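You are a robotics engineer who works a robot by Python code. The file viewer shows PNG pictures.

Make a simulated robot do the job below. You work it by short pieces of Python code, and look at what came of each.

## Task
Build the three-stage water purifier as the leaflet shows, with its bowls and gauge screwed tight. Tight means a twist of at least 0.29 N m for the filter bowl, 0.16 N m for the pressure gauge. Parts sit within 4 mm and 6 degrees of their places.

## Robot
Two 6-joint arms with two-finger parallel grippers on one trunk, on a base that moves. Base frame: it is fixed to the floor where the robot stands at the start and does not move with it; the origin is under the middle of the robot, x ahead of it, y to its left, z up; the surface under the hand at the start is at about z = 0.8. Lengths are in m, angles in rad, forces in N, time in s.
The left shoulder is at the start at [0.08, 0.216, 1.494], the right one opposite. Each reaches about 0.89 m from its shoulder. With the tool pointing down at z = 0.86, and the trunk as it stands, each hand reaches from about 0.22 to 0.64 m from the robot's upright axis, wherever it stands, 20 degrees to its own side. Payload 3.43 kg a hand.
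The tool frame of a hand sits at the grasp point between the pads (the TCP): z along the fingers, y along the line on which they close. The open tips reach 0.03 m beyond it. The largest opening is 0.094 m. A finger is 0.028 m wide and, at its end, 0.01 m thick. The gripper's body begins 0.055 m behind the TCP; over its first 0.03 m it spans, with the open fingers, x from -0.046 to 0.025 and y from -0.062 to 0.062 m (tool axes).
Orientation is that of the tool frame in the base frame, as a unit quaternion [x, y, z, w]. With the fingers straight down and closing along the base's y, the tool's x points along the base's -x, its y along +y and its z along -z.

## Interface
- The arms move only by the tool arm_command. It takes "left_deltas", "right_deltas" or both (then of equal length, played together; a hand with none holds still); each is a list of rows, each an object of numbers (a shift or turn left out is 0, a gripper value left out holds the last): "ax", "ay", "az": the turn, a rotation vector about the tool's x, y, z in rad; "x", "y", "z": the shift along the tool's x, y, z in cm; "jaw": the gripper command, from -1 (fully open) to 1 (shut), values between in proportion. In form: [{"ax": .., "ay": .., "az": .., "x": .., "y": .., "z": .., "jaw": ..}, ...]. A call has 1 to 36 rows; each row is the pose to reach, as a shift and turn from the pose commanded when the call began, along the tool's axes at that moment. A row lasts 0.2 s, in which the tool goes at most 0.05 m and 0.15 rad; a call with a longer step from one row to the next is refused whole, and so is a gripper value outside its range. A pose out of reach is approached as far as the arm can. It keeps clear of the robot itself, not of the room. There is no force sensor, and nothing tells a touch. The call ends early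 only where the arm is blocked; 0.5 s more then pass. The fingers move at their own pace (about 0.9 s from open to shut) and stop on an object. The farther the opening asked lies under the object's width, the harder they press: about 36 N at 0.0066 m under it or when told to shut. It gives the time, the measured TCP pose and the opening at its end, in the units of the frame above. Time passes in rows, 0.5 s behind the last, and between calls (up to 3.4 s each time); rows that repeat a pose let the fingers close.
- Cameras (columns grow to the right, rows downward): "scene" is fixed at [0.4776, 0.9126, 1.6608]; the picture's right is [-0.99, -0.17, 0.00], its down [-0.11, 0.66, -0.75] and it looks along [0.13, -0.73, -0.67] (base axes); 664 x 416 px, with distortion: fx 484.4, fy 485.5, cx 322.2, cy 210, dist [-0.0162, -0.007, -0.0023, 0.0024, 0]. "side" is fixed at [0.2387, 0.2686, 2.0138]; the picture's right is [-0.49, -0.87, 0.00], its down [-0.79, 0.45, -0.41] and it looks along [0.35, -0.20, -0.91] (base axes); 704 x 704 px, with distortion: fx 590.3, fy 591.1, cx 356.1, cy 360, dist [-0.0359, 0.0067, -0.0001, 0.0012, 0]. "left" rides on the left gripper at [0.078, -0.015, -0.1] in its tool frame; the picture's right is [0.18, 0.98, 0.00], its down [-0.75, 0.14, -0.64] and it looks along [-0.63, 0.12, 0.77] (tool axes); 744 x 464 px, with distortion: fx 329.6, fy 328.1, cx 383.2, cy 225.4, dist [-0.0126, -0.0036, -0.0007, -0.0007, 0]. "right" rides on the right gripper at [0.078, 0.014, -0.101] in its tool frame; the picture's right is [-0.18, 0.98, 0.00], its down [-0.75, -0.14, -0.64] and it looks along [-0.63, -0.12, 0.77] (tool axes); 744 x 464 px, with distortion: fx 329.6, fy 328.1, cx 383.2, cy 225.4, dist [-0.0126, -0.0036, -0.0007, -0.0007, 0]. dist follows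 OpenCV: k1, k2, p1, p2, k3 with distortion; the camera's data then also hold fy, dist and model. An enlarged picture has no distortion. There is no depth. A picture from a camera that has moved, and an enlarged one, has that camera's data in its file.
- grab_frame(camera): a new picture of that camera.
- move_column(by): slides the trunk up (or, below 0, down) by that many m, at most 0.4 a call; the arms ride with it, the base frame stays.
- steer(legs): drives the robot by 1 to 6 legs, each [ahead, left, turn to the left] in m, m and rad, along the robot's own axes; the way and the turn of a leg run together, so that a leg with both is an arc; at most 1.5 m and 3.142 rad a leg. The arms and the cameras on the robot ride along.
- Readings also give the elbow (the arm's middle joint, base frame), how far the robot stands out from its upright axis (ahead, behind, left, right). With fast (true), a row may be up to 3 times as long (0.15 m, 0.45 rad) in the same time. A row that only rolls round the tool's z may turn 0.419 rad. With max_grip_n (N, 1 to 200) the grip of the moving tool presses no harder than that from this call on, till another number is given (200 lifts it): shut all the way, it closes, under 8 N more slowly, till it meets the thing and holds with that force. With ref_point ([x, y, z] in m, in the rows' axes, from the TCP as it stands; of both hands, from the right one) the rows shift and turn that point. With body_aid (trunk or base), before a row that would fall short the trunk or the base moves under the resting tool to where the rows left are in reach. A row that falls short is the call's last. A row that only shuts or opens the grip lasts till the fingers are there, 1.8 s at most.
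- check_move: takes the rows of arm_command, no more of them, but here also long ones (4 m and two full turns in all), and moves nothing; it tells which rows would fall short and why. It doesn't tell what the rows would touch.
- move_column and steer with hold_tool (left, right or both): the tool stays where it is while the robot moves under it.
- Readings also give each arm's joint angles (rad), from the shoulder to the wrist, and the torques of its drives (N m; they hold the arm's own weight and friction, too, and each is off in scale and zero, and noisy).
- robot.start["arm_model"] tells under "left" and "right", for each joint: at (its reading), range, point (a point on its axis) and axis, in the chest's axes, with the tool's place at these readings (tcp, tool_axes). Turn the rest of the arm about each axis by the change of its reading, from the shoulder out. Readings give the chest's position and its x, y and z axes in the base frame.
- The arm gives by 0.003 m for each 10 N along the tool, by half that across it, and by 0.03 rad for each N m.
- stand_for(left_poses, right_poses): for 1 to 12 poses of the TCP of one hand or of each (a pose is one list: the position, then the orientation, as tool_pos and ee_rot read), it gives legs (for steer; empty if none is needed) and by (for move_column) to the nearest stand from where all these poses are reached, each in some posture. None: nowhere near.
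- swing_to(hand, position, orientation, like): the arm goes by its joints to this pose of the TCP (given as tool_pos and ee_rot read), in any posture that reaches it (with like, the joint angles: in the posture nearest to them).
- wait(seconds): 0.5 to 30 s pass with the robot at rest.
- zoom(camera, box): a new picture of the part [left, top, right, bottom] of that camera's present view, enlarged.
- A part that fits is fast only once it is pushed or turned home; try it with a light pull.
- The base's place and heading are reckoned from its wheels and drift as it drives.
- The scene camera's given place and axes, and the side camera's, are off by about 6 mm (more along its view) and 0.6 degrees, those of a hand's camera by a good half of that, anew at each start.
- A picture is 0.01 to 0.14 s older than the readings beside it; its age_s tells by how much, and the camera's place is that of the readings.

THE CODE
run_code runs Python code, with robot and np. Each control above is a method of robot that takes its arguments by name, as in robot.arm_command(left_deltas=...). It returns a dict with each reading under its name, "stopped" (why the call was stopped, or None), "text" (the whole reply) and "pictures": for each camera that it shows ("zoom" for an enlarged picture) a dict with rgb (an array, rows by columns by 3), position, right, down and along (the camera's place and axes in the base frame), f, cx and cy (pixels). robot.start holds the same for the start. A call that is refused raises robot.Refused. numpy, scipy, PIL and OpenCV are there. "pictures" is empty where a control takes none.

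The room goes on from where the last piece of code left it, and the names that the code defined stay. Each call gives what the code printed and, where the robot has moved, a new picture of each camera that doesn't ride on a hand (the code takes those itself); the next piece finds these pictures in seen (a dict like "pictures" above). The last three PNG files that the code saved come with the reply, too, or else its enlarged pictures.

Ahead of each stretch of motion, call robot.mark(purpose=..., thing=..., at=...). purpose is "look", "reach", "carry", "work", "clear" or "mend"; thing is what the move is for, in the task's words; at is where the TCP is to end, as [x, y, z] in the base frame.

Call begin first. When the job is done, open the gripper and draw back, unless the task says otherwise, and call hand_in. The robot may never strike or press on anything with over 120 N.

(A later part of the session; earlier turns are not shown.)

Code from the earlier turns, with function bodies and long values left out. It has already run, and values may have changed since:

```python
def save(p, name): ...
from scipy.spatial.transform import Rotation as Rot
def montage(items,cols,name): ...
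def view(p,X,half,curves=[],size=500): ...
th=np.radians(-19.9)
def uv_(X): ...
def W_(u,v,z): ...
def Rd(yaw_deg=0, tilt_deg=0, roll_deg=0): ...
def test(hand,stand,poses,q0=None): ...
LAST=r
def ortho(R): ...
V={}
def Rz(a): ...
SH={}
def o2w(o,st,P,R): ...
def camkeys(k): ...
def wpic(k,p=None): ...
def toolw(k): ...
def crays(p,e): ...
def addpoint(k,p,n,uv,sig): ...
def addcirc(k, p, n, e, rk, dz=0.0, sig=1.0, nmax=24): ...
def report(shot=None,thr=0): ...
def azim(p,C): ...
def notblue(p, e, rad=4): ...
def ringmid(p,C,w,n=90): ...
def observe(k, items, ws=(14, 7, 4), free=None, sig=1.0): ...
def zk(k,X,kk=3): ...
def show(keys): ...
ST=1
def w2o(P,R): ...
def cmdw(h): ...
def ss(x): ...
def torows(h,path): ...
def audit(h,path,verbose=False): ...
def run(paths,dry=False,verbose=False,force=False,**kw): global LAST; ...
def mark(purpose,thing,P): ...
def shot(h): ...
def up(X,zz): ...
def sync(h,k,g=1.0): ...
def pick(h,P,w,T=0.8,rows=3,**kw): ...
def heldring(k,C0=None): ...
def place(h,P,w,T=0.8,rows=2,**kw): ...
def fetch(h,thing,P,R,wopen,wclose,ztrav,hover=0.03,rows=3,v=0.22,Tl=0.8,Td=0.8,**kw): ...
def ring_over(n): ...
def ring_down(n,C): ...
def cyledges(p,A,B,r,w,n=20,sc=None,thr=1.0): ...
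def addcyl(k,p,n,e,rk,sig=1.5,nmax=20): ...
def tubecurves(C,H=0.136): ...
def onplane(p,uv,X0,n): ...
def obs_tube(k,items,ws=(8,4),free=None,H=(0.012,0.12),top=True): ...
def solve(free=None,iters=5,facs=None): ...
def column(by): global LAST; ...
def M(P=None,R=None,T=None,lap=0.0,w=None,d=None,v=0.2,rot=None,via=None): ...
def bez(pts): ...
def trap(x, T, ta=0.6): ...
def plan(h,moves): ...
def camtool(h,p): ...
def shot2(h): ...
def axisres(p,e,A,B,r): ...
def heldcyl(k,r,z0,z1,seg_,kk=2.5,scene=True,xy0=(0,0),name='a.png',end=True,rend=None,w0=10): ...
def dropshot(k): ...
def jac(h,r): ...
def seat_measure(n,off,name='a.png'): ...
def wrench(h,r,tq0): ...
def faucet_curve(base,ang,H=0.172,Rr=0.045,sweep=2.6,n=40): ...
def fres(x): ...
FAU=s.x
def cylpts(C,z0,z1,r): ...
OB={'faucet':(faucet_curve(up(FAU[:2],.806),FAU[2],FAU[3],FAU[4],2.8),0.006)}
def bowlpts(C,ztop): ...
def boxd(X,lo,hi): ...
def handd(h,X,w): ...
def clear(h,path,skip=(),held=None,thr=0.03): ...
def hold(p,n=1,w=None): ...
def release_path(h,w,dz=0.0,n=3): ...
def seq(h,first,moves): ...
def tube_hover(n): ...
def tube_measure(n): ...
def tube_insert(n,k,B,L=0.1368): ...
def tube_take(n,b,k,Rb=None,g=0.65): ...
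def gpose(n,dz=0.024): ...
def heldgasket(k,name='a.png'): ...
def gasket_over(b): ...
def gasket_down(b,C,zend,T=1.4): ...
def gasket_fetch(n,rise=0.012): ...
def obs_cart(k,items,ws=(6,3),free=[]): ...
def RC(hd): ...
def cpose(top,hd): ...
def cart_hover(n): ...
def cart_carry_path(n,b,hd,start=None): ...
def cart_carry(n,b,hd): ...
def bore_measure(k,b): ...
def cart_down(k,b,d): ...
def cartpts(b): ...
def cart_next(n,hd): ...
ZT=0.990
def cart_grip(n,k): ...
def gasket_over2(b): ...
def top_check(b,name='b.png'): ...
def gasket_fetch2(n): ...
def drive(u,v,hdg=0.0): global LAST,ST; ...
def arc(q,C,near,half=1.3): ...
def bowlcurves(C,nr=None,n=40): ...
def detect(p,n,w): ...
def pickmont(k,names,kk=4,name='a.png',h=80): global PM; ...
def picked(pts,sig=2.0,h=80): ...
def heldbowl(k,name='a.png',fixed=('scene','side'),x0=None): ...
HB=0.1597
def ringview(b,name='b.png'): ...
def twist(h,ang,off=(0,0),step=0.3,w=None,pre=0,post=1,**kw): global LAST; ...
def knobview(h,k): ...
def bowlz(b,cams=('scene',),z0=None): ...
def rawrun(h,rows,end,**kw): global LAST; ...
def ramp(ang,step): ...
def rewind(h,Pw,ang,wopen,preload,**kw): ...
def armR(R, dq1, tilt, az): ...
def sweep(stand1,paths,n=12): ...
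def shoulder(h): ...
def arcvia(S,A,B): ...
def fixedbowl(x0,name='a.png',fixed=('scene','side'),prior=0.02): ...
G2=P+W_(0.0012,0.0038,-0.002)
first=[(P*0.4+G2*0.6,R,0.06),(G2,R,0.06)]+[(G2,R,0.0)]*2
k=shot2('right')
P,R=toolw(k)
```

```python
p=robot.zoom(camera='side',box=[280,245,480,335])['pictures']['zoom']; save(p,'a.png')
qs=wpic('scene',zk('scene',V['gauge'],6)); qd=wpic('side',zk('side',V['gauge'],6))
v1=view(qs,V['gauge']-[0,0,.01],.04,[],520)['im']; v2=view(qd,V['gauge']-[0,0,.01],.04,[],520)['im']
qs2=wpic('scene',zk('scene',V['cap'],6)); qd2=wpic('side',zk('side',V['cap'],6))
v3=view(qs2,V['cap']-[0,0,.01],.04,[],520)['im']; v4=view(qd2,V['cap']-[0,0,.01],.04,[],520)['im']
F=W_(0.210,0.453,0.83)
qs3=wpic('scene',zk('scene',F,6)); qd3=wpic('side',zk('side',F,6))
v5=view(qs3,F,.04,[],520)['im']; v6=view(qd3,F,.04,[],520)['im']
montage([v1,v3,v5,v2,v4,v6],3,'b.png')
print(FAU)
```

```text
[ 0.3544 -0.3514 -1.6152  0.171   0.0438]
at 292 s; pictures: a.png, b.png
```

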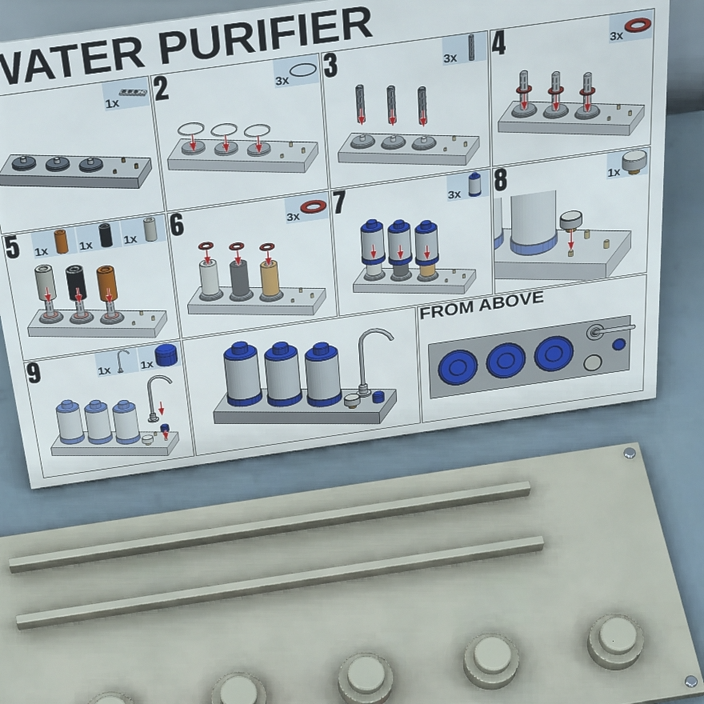

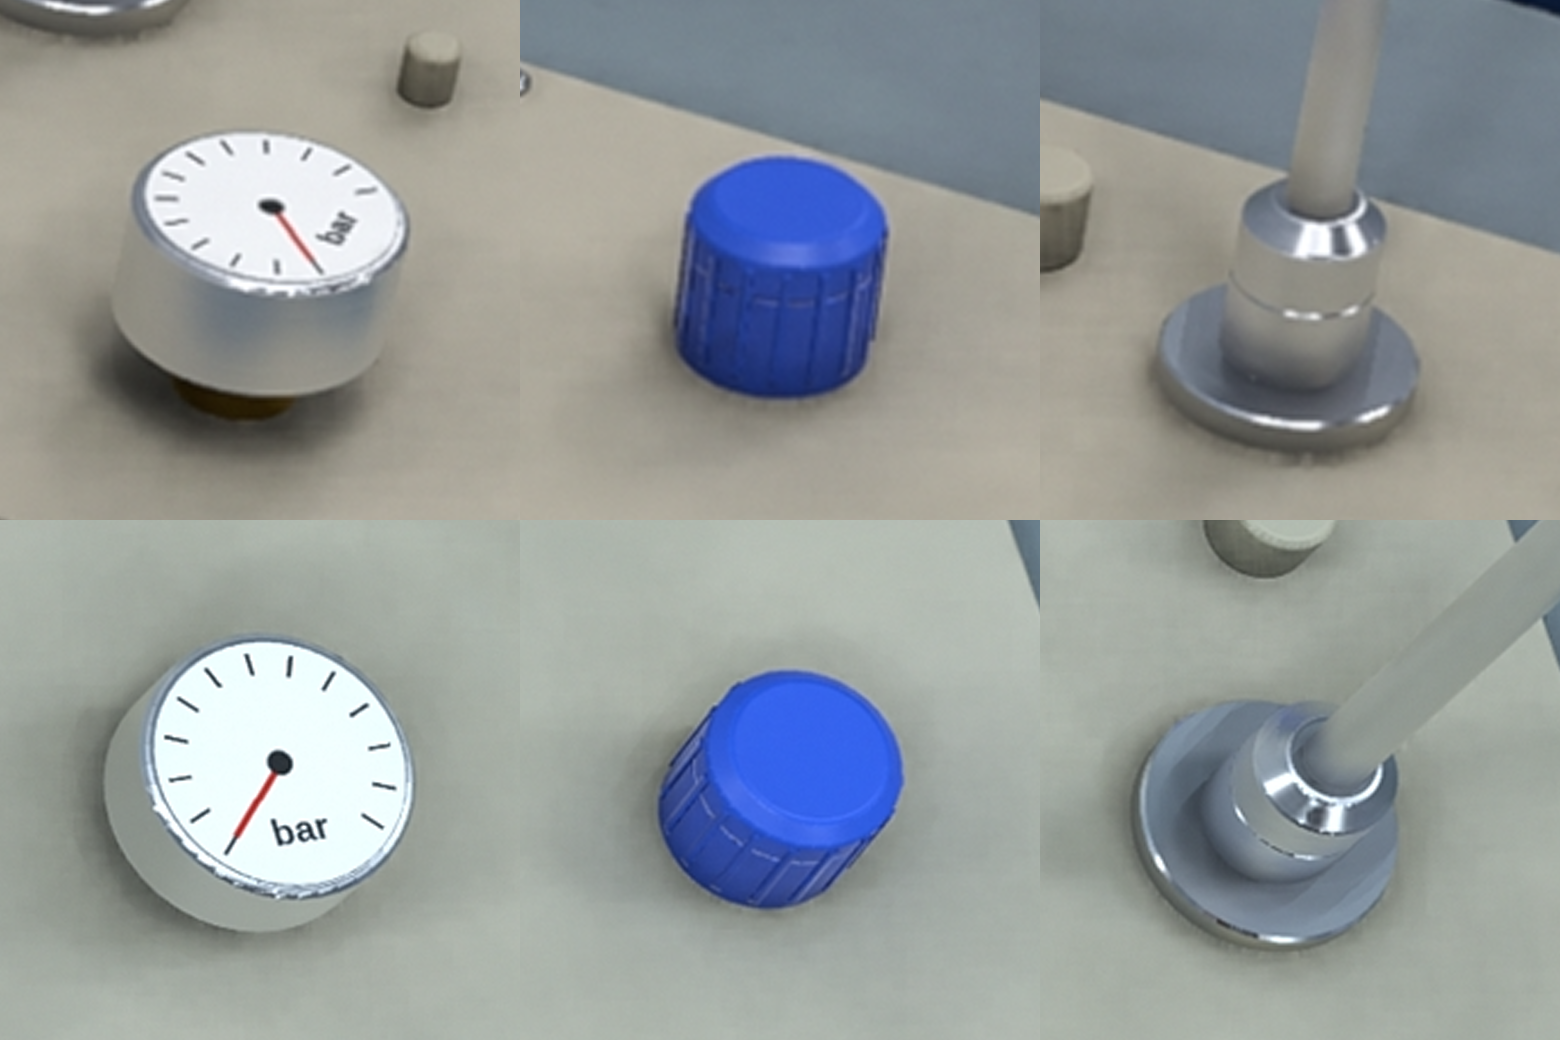

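```python
c0=np.array(LAST['chest position']); cw,_=o2w(V['odo%d'%ST],ST,c0,np.eye(3)); A0=ortho(np.array(LAST['chest axes']).T); hw=np.arctan2(A0[1,0],A0[0,0])+V['odo%d'%ST][5]
print(uv_(cw),np.degrees(hw-th))
hd=np.degrees(hw-th); su,sv=uv_(cw)[:2]-0.125*np.array([-np.sin(np.radians(hd)),np.cos(np.radians(hd))]); print(su,sv,hd)
def tp(C,R,z=0.021): return np.array(C)-R[:,2]*z
q0=np.array(LAST['right_joint angles'])
test('right',(su,sv,hd,1.503),[('B3hi',up(V['B3'],1.196),Rd(214))],q0)
Gp=up(V['gauge'],0.831); Gm=up(V['p_gau'],0.87); Fp=W_(0.21,0.453,0.875); Fm=up(V['p_fau'],0.9075); Cp=up(V['cap'],0.825); Cm=up(V['p_cap'],0.858)
for zc in(1.364,):
    L=[('B3lo',up(V['B3'],1.035),Rd(214)),('B3end',up(V['B3'],1.035),Rd(120)),('mid',W_(0,0.4,1.0),Rd(50,20))]
    L+=[('gpick',tp(Gp,Rd(0,35)),Rd(0,35))]+[('g%d'%y,tp(Gm,Rd(y,35)),Rd(y,35)) for y in(60,100,130,100,60,30,0)]
    L+=[('fpick',tp(Fp,Rd(-42,60),.025),Rd(-42,60)),('fmid',tp(Fp,Rd(0,60),.025),Rd(0,60)),('fplace',tp(Fm,Rd(50,60),.025),Rd(50,60)),('cpick',tp(Cp,Rd(20,25)),Rd(20,25)),('cplace',tp(Cm,Rd(30,25)),Rd(30,25))]
    test('right',(su,sv,hd,zc),L,q0)
```

```text
[ 0.0999 -0.005   1.5037] 20.556472755393408
0.14380348955635391 -0.12206078302529846 20.556472755393408
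B3hi       err 0.000 margin 0.10 (j6) q [-0.54  0.98  0.    0.93  0.   -1.91 -2.84] elbow [0.066 0.229 1.332]
B3lo       err 0.000 margin 0.15 (j6) q [-0.54  0.96  0.    0.89  0.   -1.85 -2.84] elbow [0.069 0.227 1.187]
B3end      err 0.000 margin 0.15 (j6) q [-0.54  0.96  0.    0.89  0.   -1.85 -1.2 ] elbow [0.069 0.226 1.187]
mid        err 0.000 margin 0.13 (j6) q [-0.32  0.31  0.    1.91  0.07 -1.88 -0.16] elbow [0.227 0.141 1.03 ]
gpick      err 0.000 margin 0.70 (j4) q [-0.35 -0.13  0.    1.87 -0.4  -1.27  0.74] elbow [0.325 0.02  1.   ]
g60        err 0.000 margin 0.78 (j6) q [-0.43  0.17  0.    1.65  0.16 -1.23 -0.26] elbow [0.249 0.096 1.013]
g100       err 0.000 margin 0.53 (j6) q [-0.28  0.32  0.    1.43  0.54 -1.47 -1.09] elbow [0.228 0.15  1.033]
g130       err 0.000 margin 0.33 (j6) q [-0.25  0.53  0.    1.1   0.61 -1.68 -1.61] elbow [0.194 0.206 1.071]
g100       err 0.000 margin 0.53 (j6) q [-0.28  0.32  0.    1.43  0.54 -1.47 -1.09] elbow [0.228 0.15  1.033]
g60        err 0.000 margin 0.78 (j6) q [-0.43  0.17  0.    1.65  0.16 -1.23 -0.26] elbow [0.249 0.096 1.013]
g30        err 0.000 margin 0.75 (j6) q [-0.59  0.18  0.    1.63 -0.25 -1.26  0.44] elbow [0.235 0.088 1.014]
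g0         err 0.000 margin 0.55 (j6) q [-0.7   0.31  0.    1.45 -0.53 -1.45  1.04] elbow [0.19  0.099 1.03 ]
fpick      err 0.000 margin 0.50 (j6) q [-0.36  0.03  0.    1.62 -1.04 -1.5   1.44] elbow [0.287 0.064 1.003]
fmid       err 0.000 margin 0.64 (j4) q [-0.09 -0.29  0.    1.93 -0.6  -0.73  0.7 ] elbow [ 0.348 -0.034  1.007]
fplace     err 0.000 margin 0.94 (j4) q [-0.32  0.1   0.    1.63  0.26 -0.71 -0.29] elbow [0.271 0.086 1.008]
cpick      err 0.000 margin 0.75 (j6) q [ 0.2   0.3   0.    1.38  0.08 -1.26 -0.2 ] elbow [0.295 0.17  1.029]
cplace     err 0.000 margin 0.60 (j6) q [-0.41  0.22  0.    1.61 -0.1  -1.4   0.24] elbow [0.239 0.111 1.018]
at 292 s; pictures: none, as the robot has not moved
```

```python
picked([None,(240,82),None],sig=2.0)
drive(su,sv,hd)
k=shot2('right'); pickmont(k,['t1c','t1a','t1d','t1b','c1','c2','t2a'],4,'b.png'); save(SH[k]['pic'],'a.png')
P,R=toolw(k); print('tool',uv_(P),'cmd',uv_(cmdw('right')[0]))
```

```text
leg [-0.125, -5.46338052871924e-18, 0.0]
t: 293.5
left_tool_pos: [0.1615, 0.3825, 1.088]
left_ee_rot: [0.44, 0.859, 0.25, 0.076]
left_gripper_width: 0.0594
left_joint angles: [0.791, -0.194, 0.0, 2.279, 0.002, -1.56, -1.756]
left_joint torques: [0.56, 6.72, 0.8, 8.55, 0.23, 0.68, 0.09]
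left_elbow: [-0.113, 0.0938, 1.1435]
right_tool_pos: [0.5468, -0.5115, 1.2]
right_ee_rot: [0.957, -0.29, 0.003, -0.004]
right_gripper_width: 0.0399
right_joint angles: [0.328, 1.11, 0.0, 0.661, 0.007, -1.77, -2.861]
right_joint torques: [-0.62, 24.45, -0.15, 8.43, -0.07, 0.11, -0.01]
right_elbow: [0.2443, -0.417, 1.3738]
trunk travel left (down, up): [-0.836, 0.004]
robot x, y, heading: [-0.1627, -0.0983, 0.02]
stands out: [0.783, 0.379, 0.514, 0.509]
chest position: [-0.1668, -0.0987, 1.5042]
chest axes: [[0.9998, 0.0183, 0.002], [-0.0183, 0.9998, 0.0001], [-0.002, -0.0001, 1.0]]
left err [-2.9 -0.9 -2.6] [-0.4119  0.0196  1.0911]
right err [-0.7 -6.2 -1.2] [0.3007 0.6857 1.2011]
tool [0.301  0.6792 1.1996] cmd [0.3007 0.6857 1.2011]
at 293 s; pictures: scene, side, b.png, a.png
```

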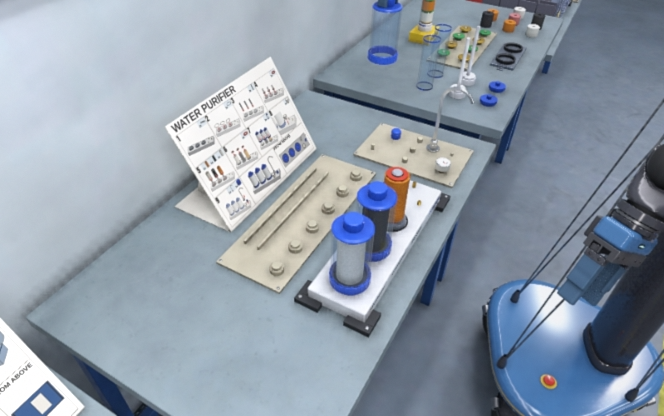

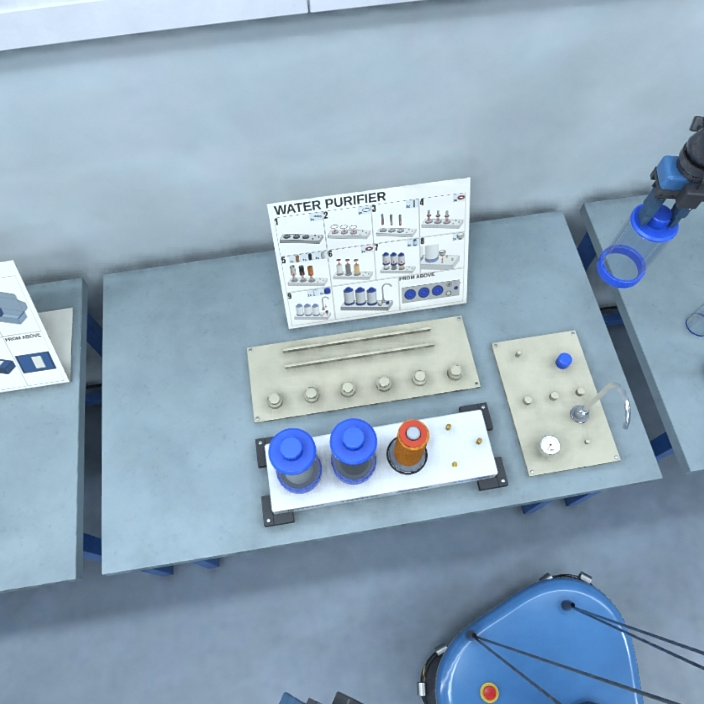

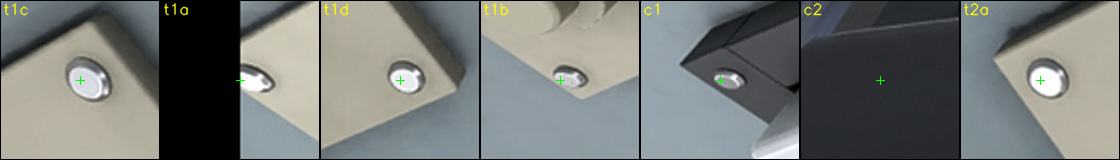

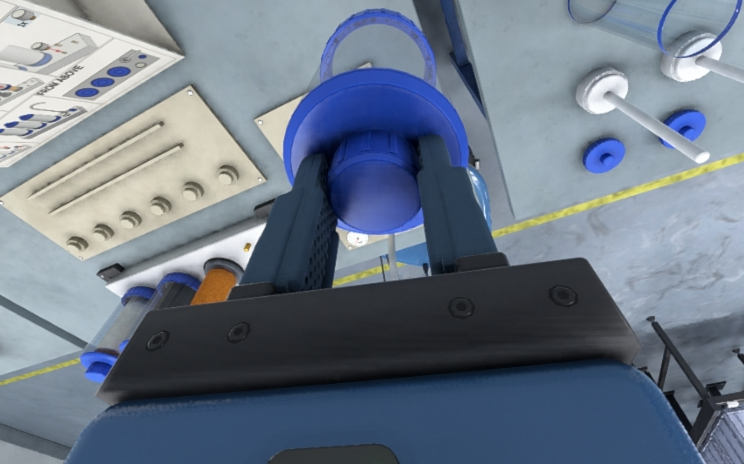

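```python
picked([(88,81),None,(405,79),(568,78),(728,80),None,(1047,80)],sig=2.0)
solve([k,'odo%d'%ST],5); show([k,'odo%d'%ST]); report(k)
sync('right',k,0.5)
S=shoulder('right'); P,R=cmdw('right'); H=up(V['B3'],ZT+0.015+HB+0.0320)
pr=hold(plan('right',[M(H,Rd(214),via=arcvia(S,P,H),v=0.22)]),1)
clear('right',pr,held=((0,0,0.032),0.045,-HB,0.02),thr=0.08)
run({'right':pr})
k=shot2('right')
P,R=toolw(k); print('tool',uv_(P-V['B3'])*1000,'cmd',uv_(cmdw('right')[0]-V['B3'])*1000)
C,nr=fixedbowl(np.r_[P+R@[0,0,0.032],0,0])
Bt=C-nr*HB; print('ring bottom - B3',uv_(Bt-up(V['B3'],ZT))*1000,'lid - B3',uv_(C-V['B3'])*1000,'lid in tool',R.T@(C-P))
pickmont(k,['p_fau','p_cap','c3','t2a','t1d','t2b'],4,'b.png')
```

```text
sh79 [ 0.      0.      0.0002  0.0006 -0.0002  0.0001] None
odo5 [-0.0053  0.0053  0.      0.     -0.     -0.0087] None
sh79/t1c:0.1 sh79/t1d:0.3 sh79/t1b:0.2 sh79/c1:0.2 sh79/t2a:0.0
clear right M3/held 16mm@16; M2/held 20mm@16
right: 17 rows, step 0.043 m 0.065 rad, margin 0.14 j6 row 15, ikerr 0.0000, qend [-0.53  1.01  0.    0.86  0.   -1.87 -2.84]
t=297.7 right err mm(uvz) [-2.7  0.4  2.9] mrad [ 6.6 -3.3 -4.7] w 0.0399 tq [-0.39, 23.53, 0.18, 8.54, -0.07, -0.03, 0.01] chest z 1.5041
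tool [ -0.5835   0.0192 346.2275] cmd [  0.       0.     343.9495]
tilt(uv) [ 0.006  -0.0021] [('sce', 24, 18), ('sce', 40, 40), ('sce', 40, 40), ('sid', 4, 1), ('sid', 40, 39), ('sid', 39, 39)]
ring bottom - B3 [-3.8518  1.9003 18.6622] lid - B3 [ -2.8954   1.5706 315.6085] lid in tool [ 0.0024 -0.001   0.0306]
at 298 s; pictures: scene, side, a.png, b.png
```

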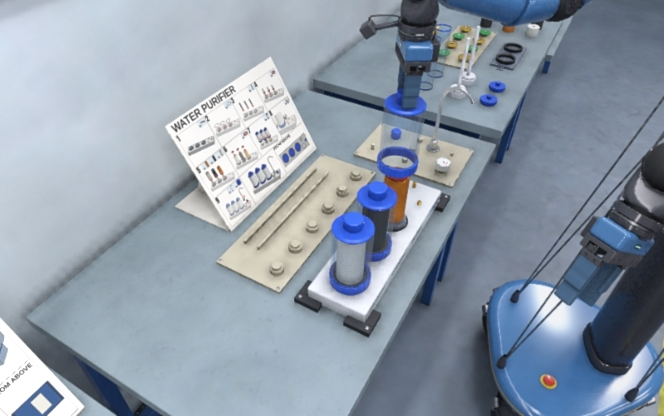

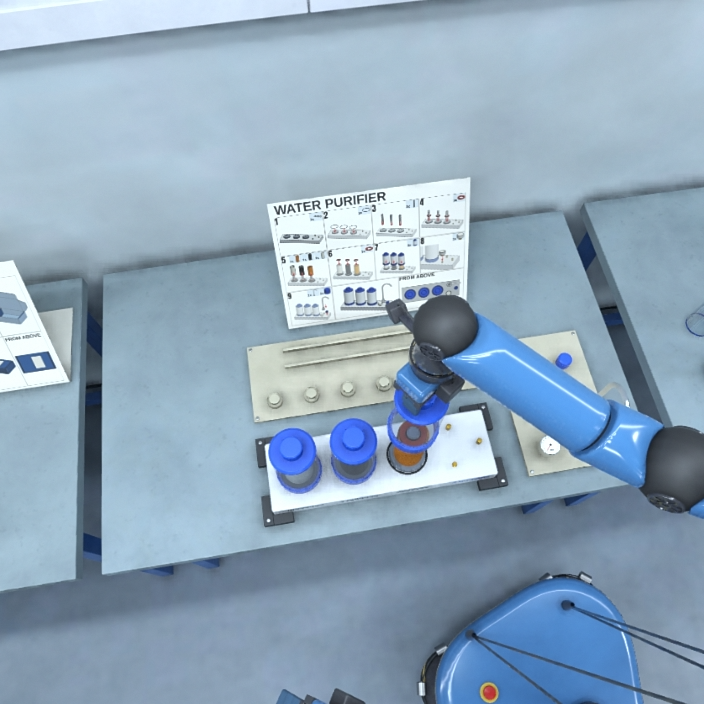

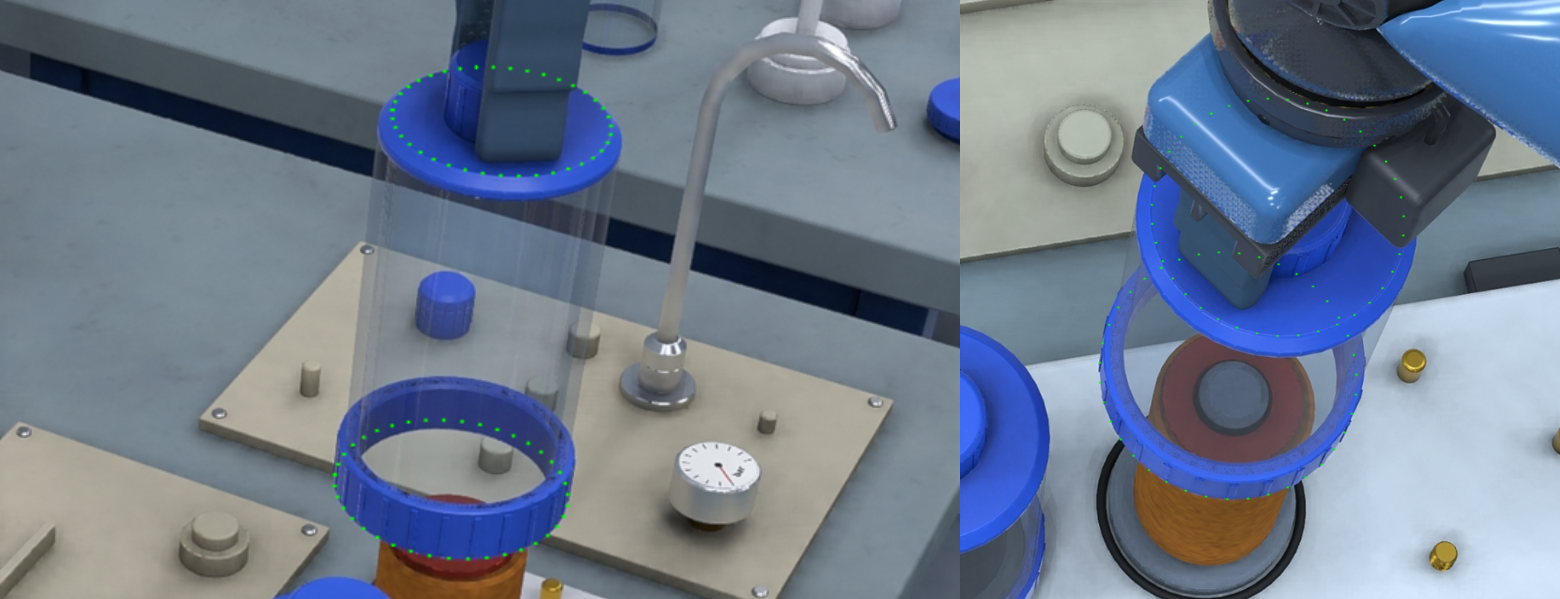

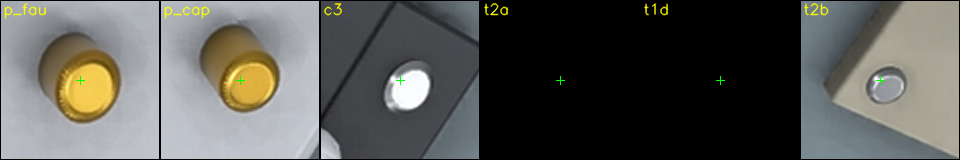

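```python
picked([(92,88),(253,85),(409,87),None,None,(885,87)],sig=2.0); solve([k,'odo%d'%ST,'sh79'],5); show([k,'odo%d'%ST]); report(k)
run({'right':plan('right',[M(d=W_(0.0028,-0.0015,-0.006),rot=-0.005*W_(0,1,0)-0.002*W_(1,0,0),T=0.6)])})
column(-0.138)
k=shot2('right'); P,R=toolw(k); print('tool',uv_(P-V['B3'])*1000,'cmd',uv_(cmdw('right')[0]-V['B3'])*1000)
C,nr=fixedbowl(np.r_[P+R@[0,0,0.031],0,0])
Bt=C-nr*HB; print('ring bottom - B3',uv_(Bt-V['B3'])*1000,'lid - B3',uv_(C-V['B3'])*1000,'lid in tool',R.T@(C-P))
pickmont(k,['p_fau','p_cap','c3','t2b'],4,'b.png')
```

```text
sh80 [ 0.0002  0.0005 -0.0002  0.0005  0.0006 -0.0005] None
odo5 [-0.005   0.0065 -0.      0.     -0.     -0.0088] None
sh80/p_fau:0.3 sh80/p_cap:0.6 sh80/c3:0.1 sh80/t2b:0.6
right: 3 rows, step 0.003 m 0.003 rad, margin 0.12 j6 row 3, ikerr 0.0000, qend [-0.54  0.98  0.    0.91 -0.   -1.89 -2.84]
t=298.6 right err mm(uvz) [-4.5 -0.6  1.3] mrad [10.9 -7.4 -4.2] w 0.0399 tq [0.49, 24.21, 0.2, 8.24, -0.17, 0.08, -0.05] chest z 1.5041
left err mm [-4.3  2.1 -1.9]
right err mm [-3.8 -0.9  2. ]
t 300.9 chest [-0.163, -0.0984, 1.3675] [-0.698, 0.142] None
tool [ -0.7034  -1.6443 201.5794] cmd [  1.6645  -1.4602 199.8849]
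tilt(uv) [0.0033 0.0008] [('sce', 25, 24), ('sce', 40, 40), ('sce', 22, 22), ('sid', 40, 40), ('sid', 40, 39)]
ring bottom - B3 [-2.2537 -0.4584 11.8344] lid - B3 [ -1.7308  -0.3332 171.5335] lid in tool [ 0.0015 -0.      0.0301]
at 301 s; pictures: scene, side, a.png, b.png
```

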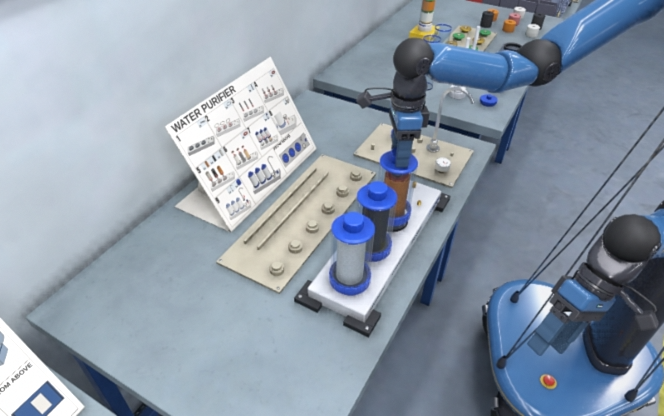

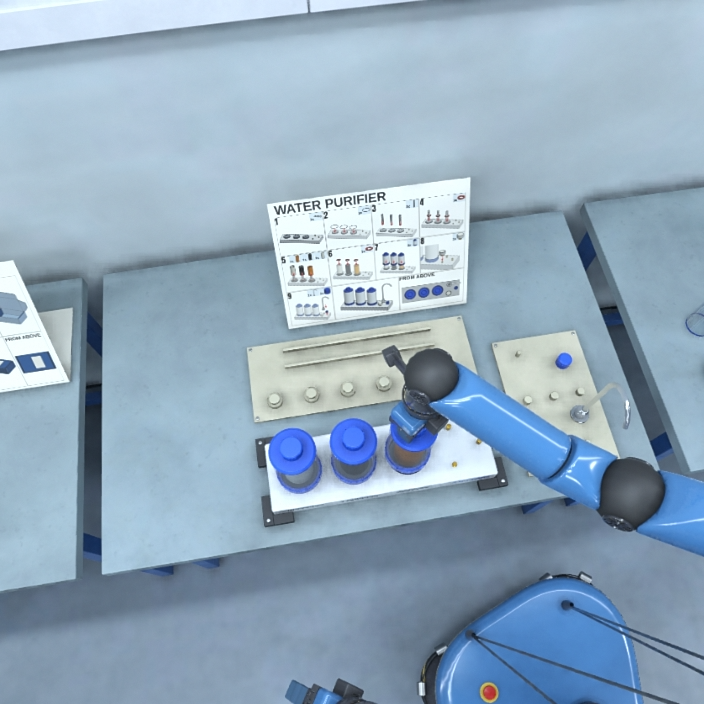

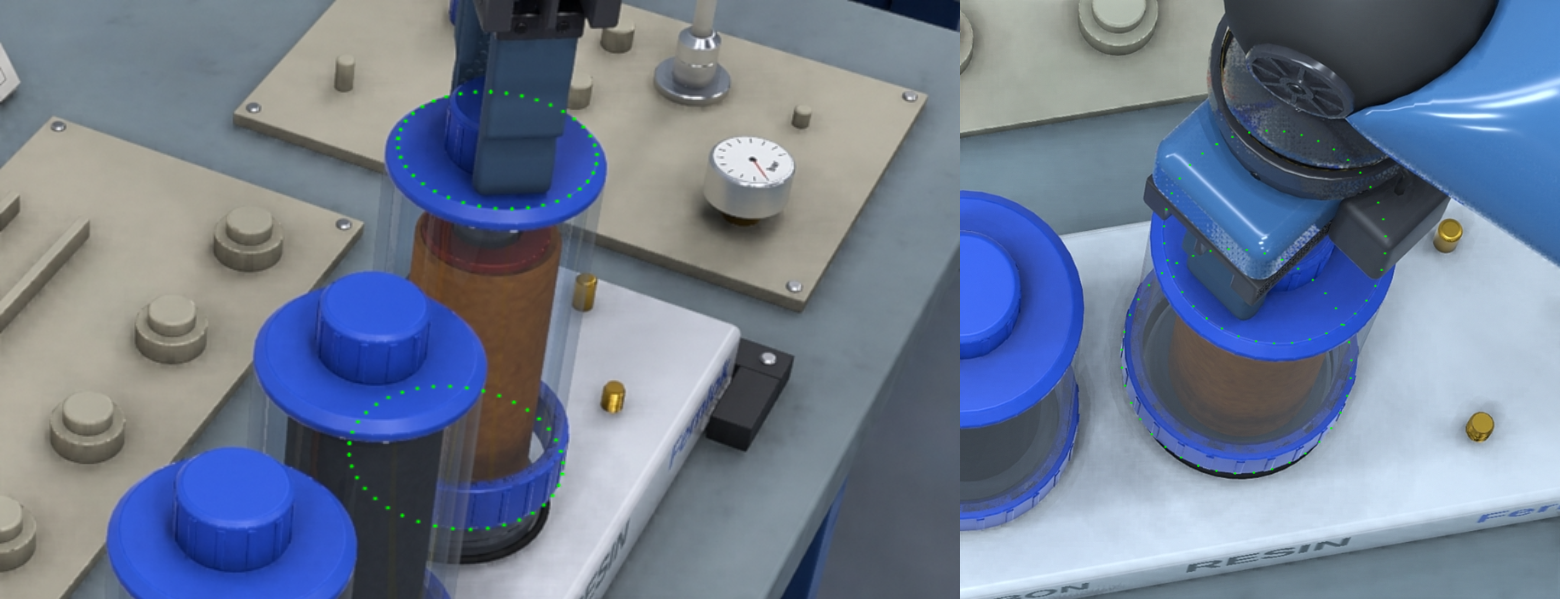

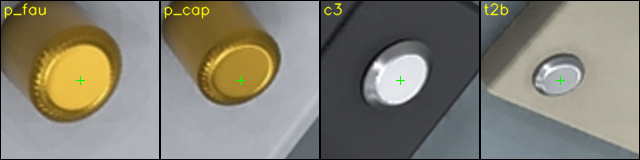

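```python
picked([(79,75),(242,68),(400,75),(558,77)],sig=2.0); solve([k,'odo%d'%ST],5)
tq0=np.array(LAST['right_joint torques'])
pr=hold(plan('right',[M(d=W_(0.0016,0.0004,0),rot=-0.002*W_(0,1,0),T=0.4),M(d=[0,0,-0.0175],T=1.2,lap=0.2)]),1)
run({'right':pr})
print('wrench',wrench('right',LAST,tq0))
k=shot2('right'); P,R=toolw(k); print('tool',uv_(P-V['B3'])*1000,'cmd',uv_(cmdw('right')[0]-V['B3'])*1000)
C,nr=fixedbowl(np.r_[V['B3']+[0,0,0.158],0,0])
Bt=C-nr*HB; print('ring bottom - B3',uv_(Bt-V['B3'])*1000,'lid - B3',uv_(C-V['B3'])*1000,'lid in tool',R.T@(C-P))
kv0=knobview('right',k)
```

```text
right: 8 rows, step 0.005 m 0.001 rad, margin 0.12 j6 row 2, ikerr 0.0000, qend [-0.53  0.96  0.    0.88 -0.   -1.85 -2.84]
t=302.6 right err mm(uvz) [-4.3 -1.   6.5] mrad [10.2 -8.  -4.7] w 0.0399 tq [0.41, 16.17, 0.38, 5.0, -0.09, -0.17, -0.05] chest z 1.3668
wrench [-4.69 -2.75 -9.54  0.48 -0.76  0.05]
tool [ -0.3258   0.5996 189.2947] cmd [  3.2896  -1.1016 182.418 ]
tilt(uv) [0.0004 0.0002] [('sce', 25, 24), ('sce', 40, 40), ('sce', 22, 22), ('sid', 2, 1), ('sid', 40, 40), ('sid', 40, 39)]
ring bottom - B3 [-0.0507 -0.1326 -1.6136] lid - B3 [  0.0079  -0.1061 158.0864] lid in tool [-0.001   0.      0.0312]
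at 303 s; pictures: scene, side, a.png
```

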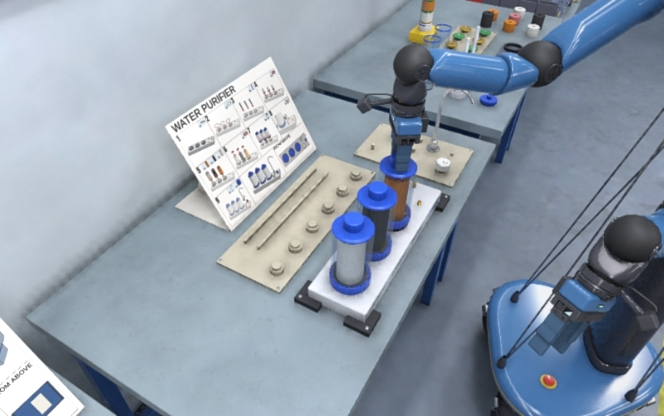

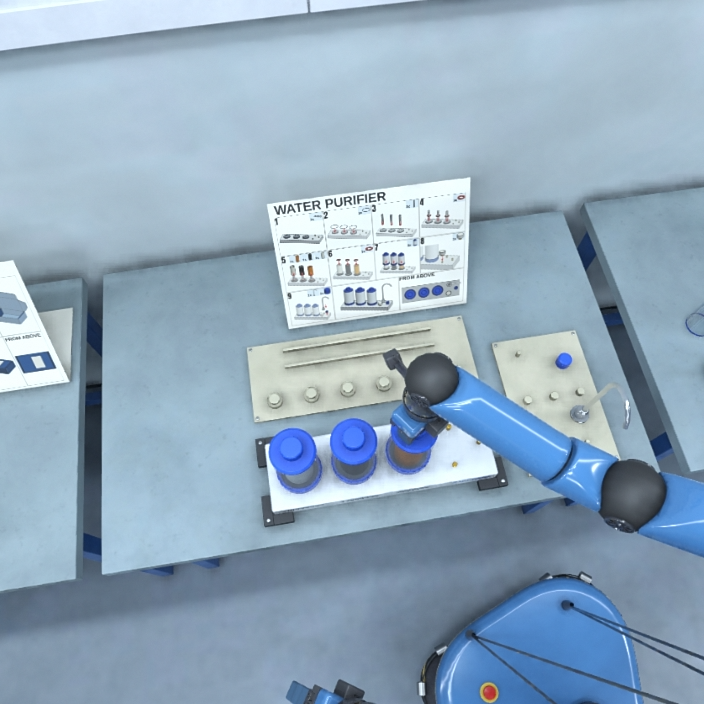

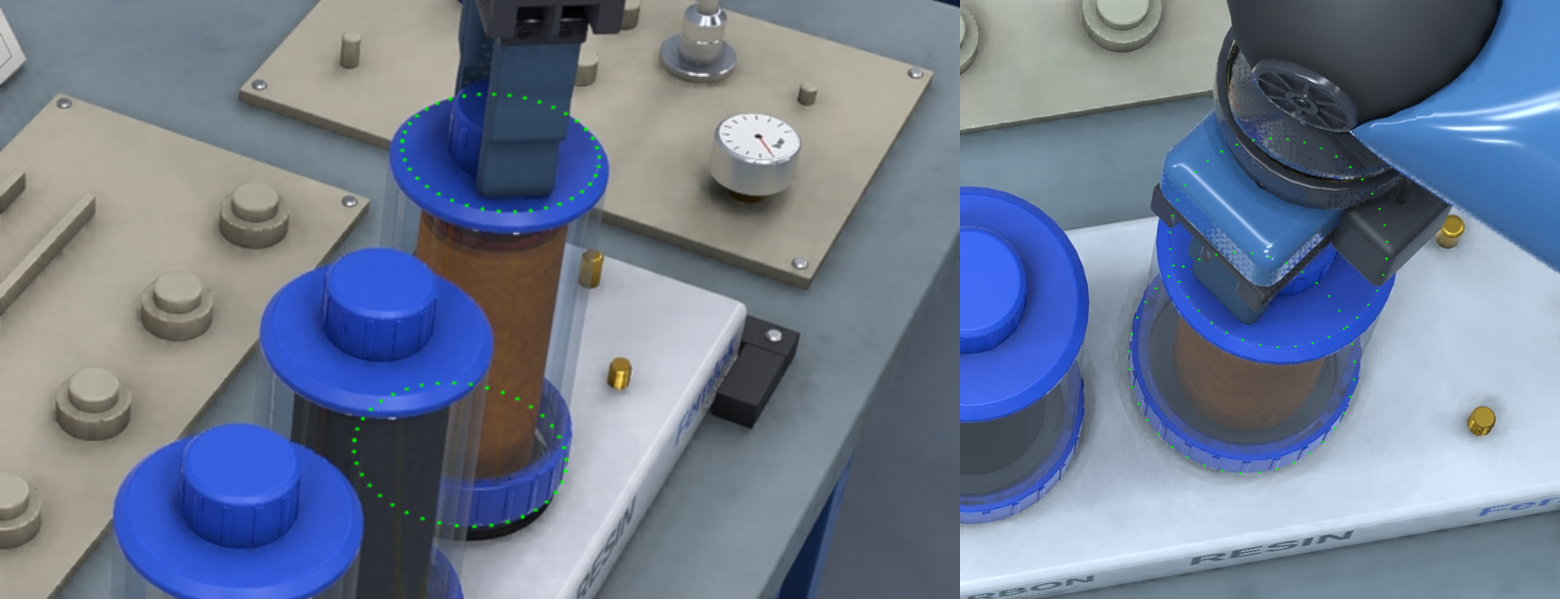

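```python
mark('work','filter bowl',up(V['B3'],1.036))
r=twist('right',5.7,step=0.33)
k=shot2('right'); P,R=toolw(k); print('tool',uv_(P-V['B3'])*1000,'cmd',uv_(cmdw('right')[0]-V['B3'])*1000)
C,nr=fixedbowl(np.r_[V['B3']+[0,0,0.155],0,0])
Bt=C-nr*HB; print('ring bottom - B3',uv_(Bt-V['B3'])*1000,'lid - B3',uv_(C-V['B3'])*1000,'lid in tool',R.T@(C-P))
kv1=knobview('right',k); montage([kv0,kv1],2,'b.png')
```

```text
t=306.8 err mm [-5.4 -0.6  3.5] mrad [ 3.6 -4.4 -2.2] w 0.0399 tq [-0.3, 20.88, 0.18, 7.46, -0.11, -0.01, 0.06] q7 2.862 None
tool [  0.147   -0.3426 187.1546] cmd [  3.2896  -1.1016 182.418 ]
tilt(uv) [0.0004 0.0002] [('sce', 18, 17), ('sce', 40, 40), ('sce', 22, 22), ('sid', 17, 14), ('sid', 40, 40), ('sid', 40, 40)]
ring bottom - B3 [-0.0356 -0.1418 -5.1869] lid - B3 [  0.0211  -0.1113 154.5131] lid in tool [0.0002 0.0001 0.0326]
at 307 s; pictures: scene, side, a.png, b.png
```

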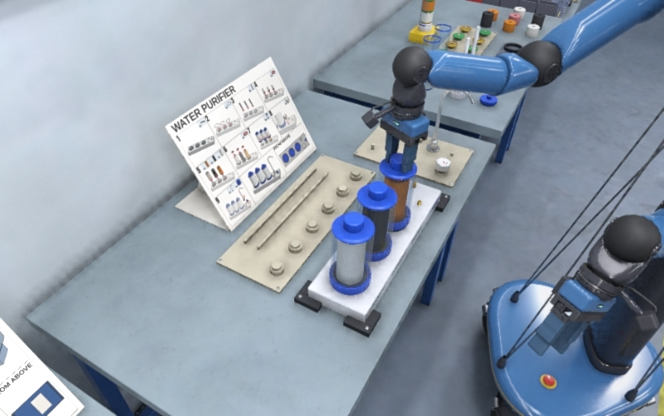

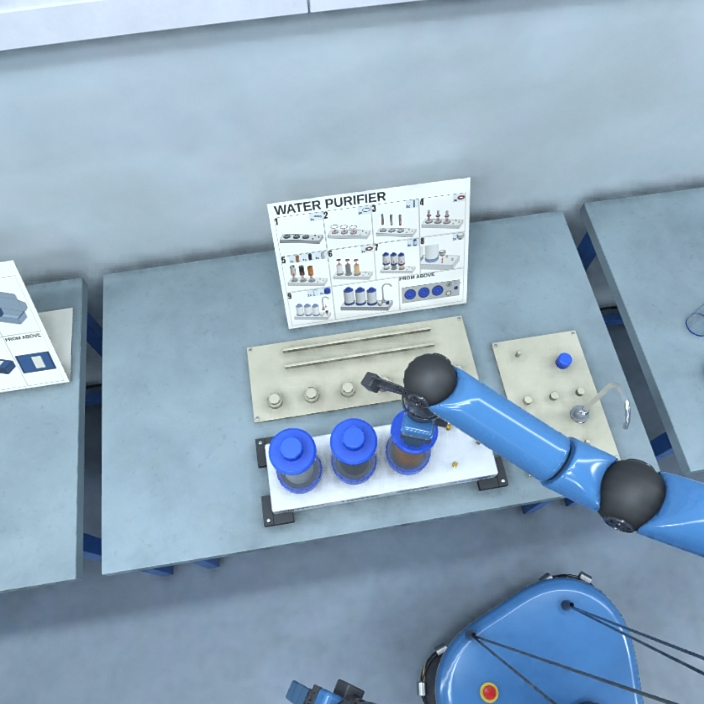

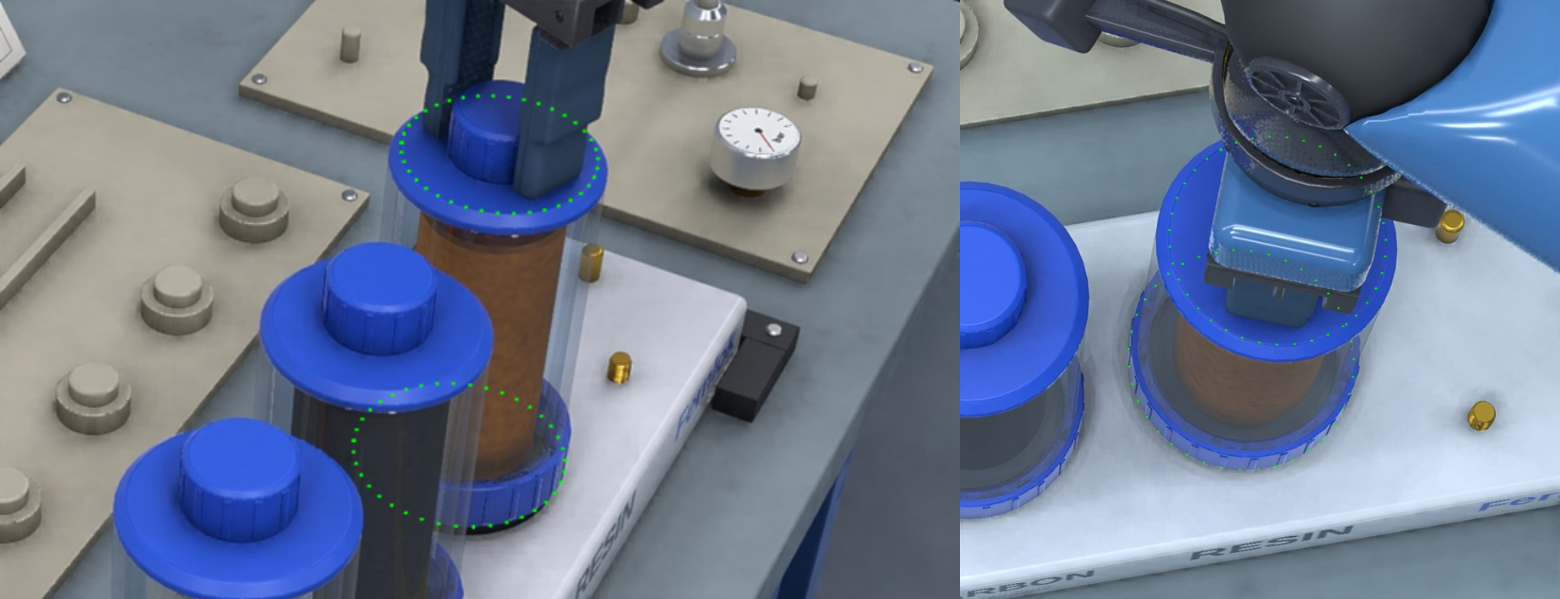

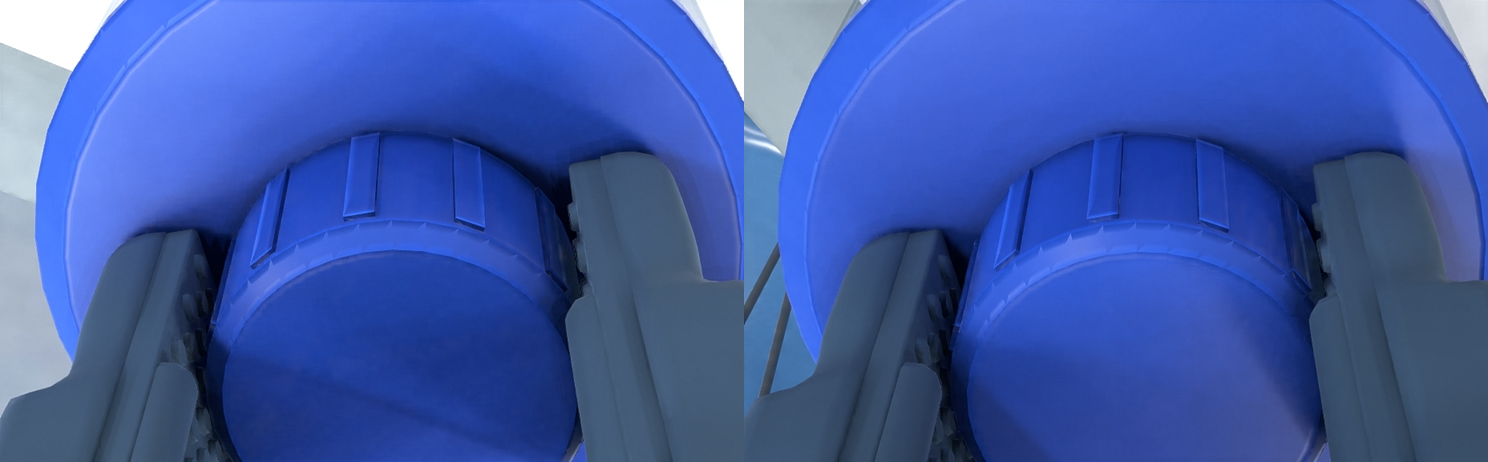

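```python
rewind('right',V['B3']+W_(0.0026,-0.0006,0.1545+0.0305),5.7,0.058,0.003)
kv0=knobview('right',shot2('right'))
r=twist('right',5.7,step=0.33)
k=shot2('right'); P,R=toolw(k); print('tool',uv_(P-V['B3'])*1000,'cmd',uv_(cmdw('right')[0]-V['B3'])*1000)
C,nr=fixedbowl(np.r_[V['B3']+[0,0,0.151],0,0])
Bt=C-nr*HB; print('ring bottom - B3',uv_(Bt-V['B3'])*1000,'lid - B3',uv_(C-V['B3'])*1000,'lid in tool',R.T@(C-P))
kv1=knobview('right',k); montage([kv0,kv1],2,'b.png')
```

```text
t=312.7 err mm [-5.2 -0.9  4.7] mrad [ 5.5 -8.9 -5.3] w 0.0391 tq [0.13, 20.16, 0.43, 6.06, -0.16, 0.27, 0.02] q7 -2.834 None
t=316.9 err mm [-4.7 -0.8  0.7] mrad [ 5.1 -2.6 -2.9] w 0.0391 tq [-0.1, 22.59, 0.19, 7.96, -0.21, -0.26, 0.05] q7 2.862 None
tool [ -1.8676   0.3732 182.574 ] cmd [  2.621   -0.606  182.0001]
tilt(uv) [0.0001 0.0004] [('sce', 19, 16), ('sce', 40, 40), ('sce', 22, 22), ('sid', 17, 15), ('sid', 40, 40), ('sid', 40, 40)]
ring bottom - B3 [ 0.0252 -0.2388 -8.7089] lid - B3 [  0.0384  -0.1782 150.9911] lid in tool [-0.0019  0.0002  0.0316]
at 317 s; pictures: scene, side, a.png, b.png
```

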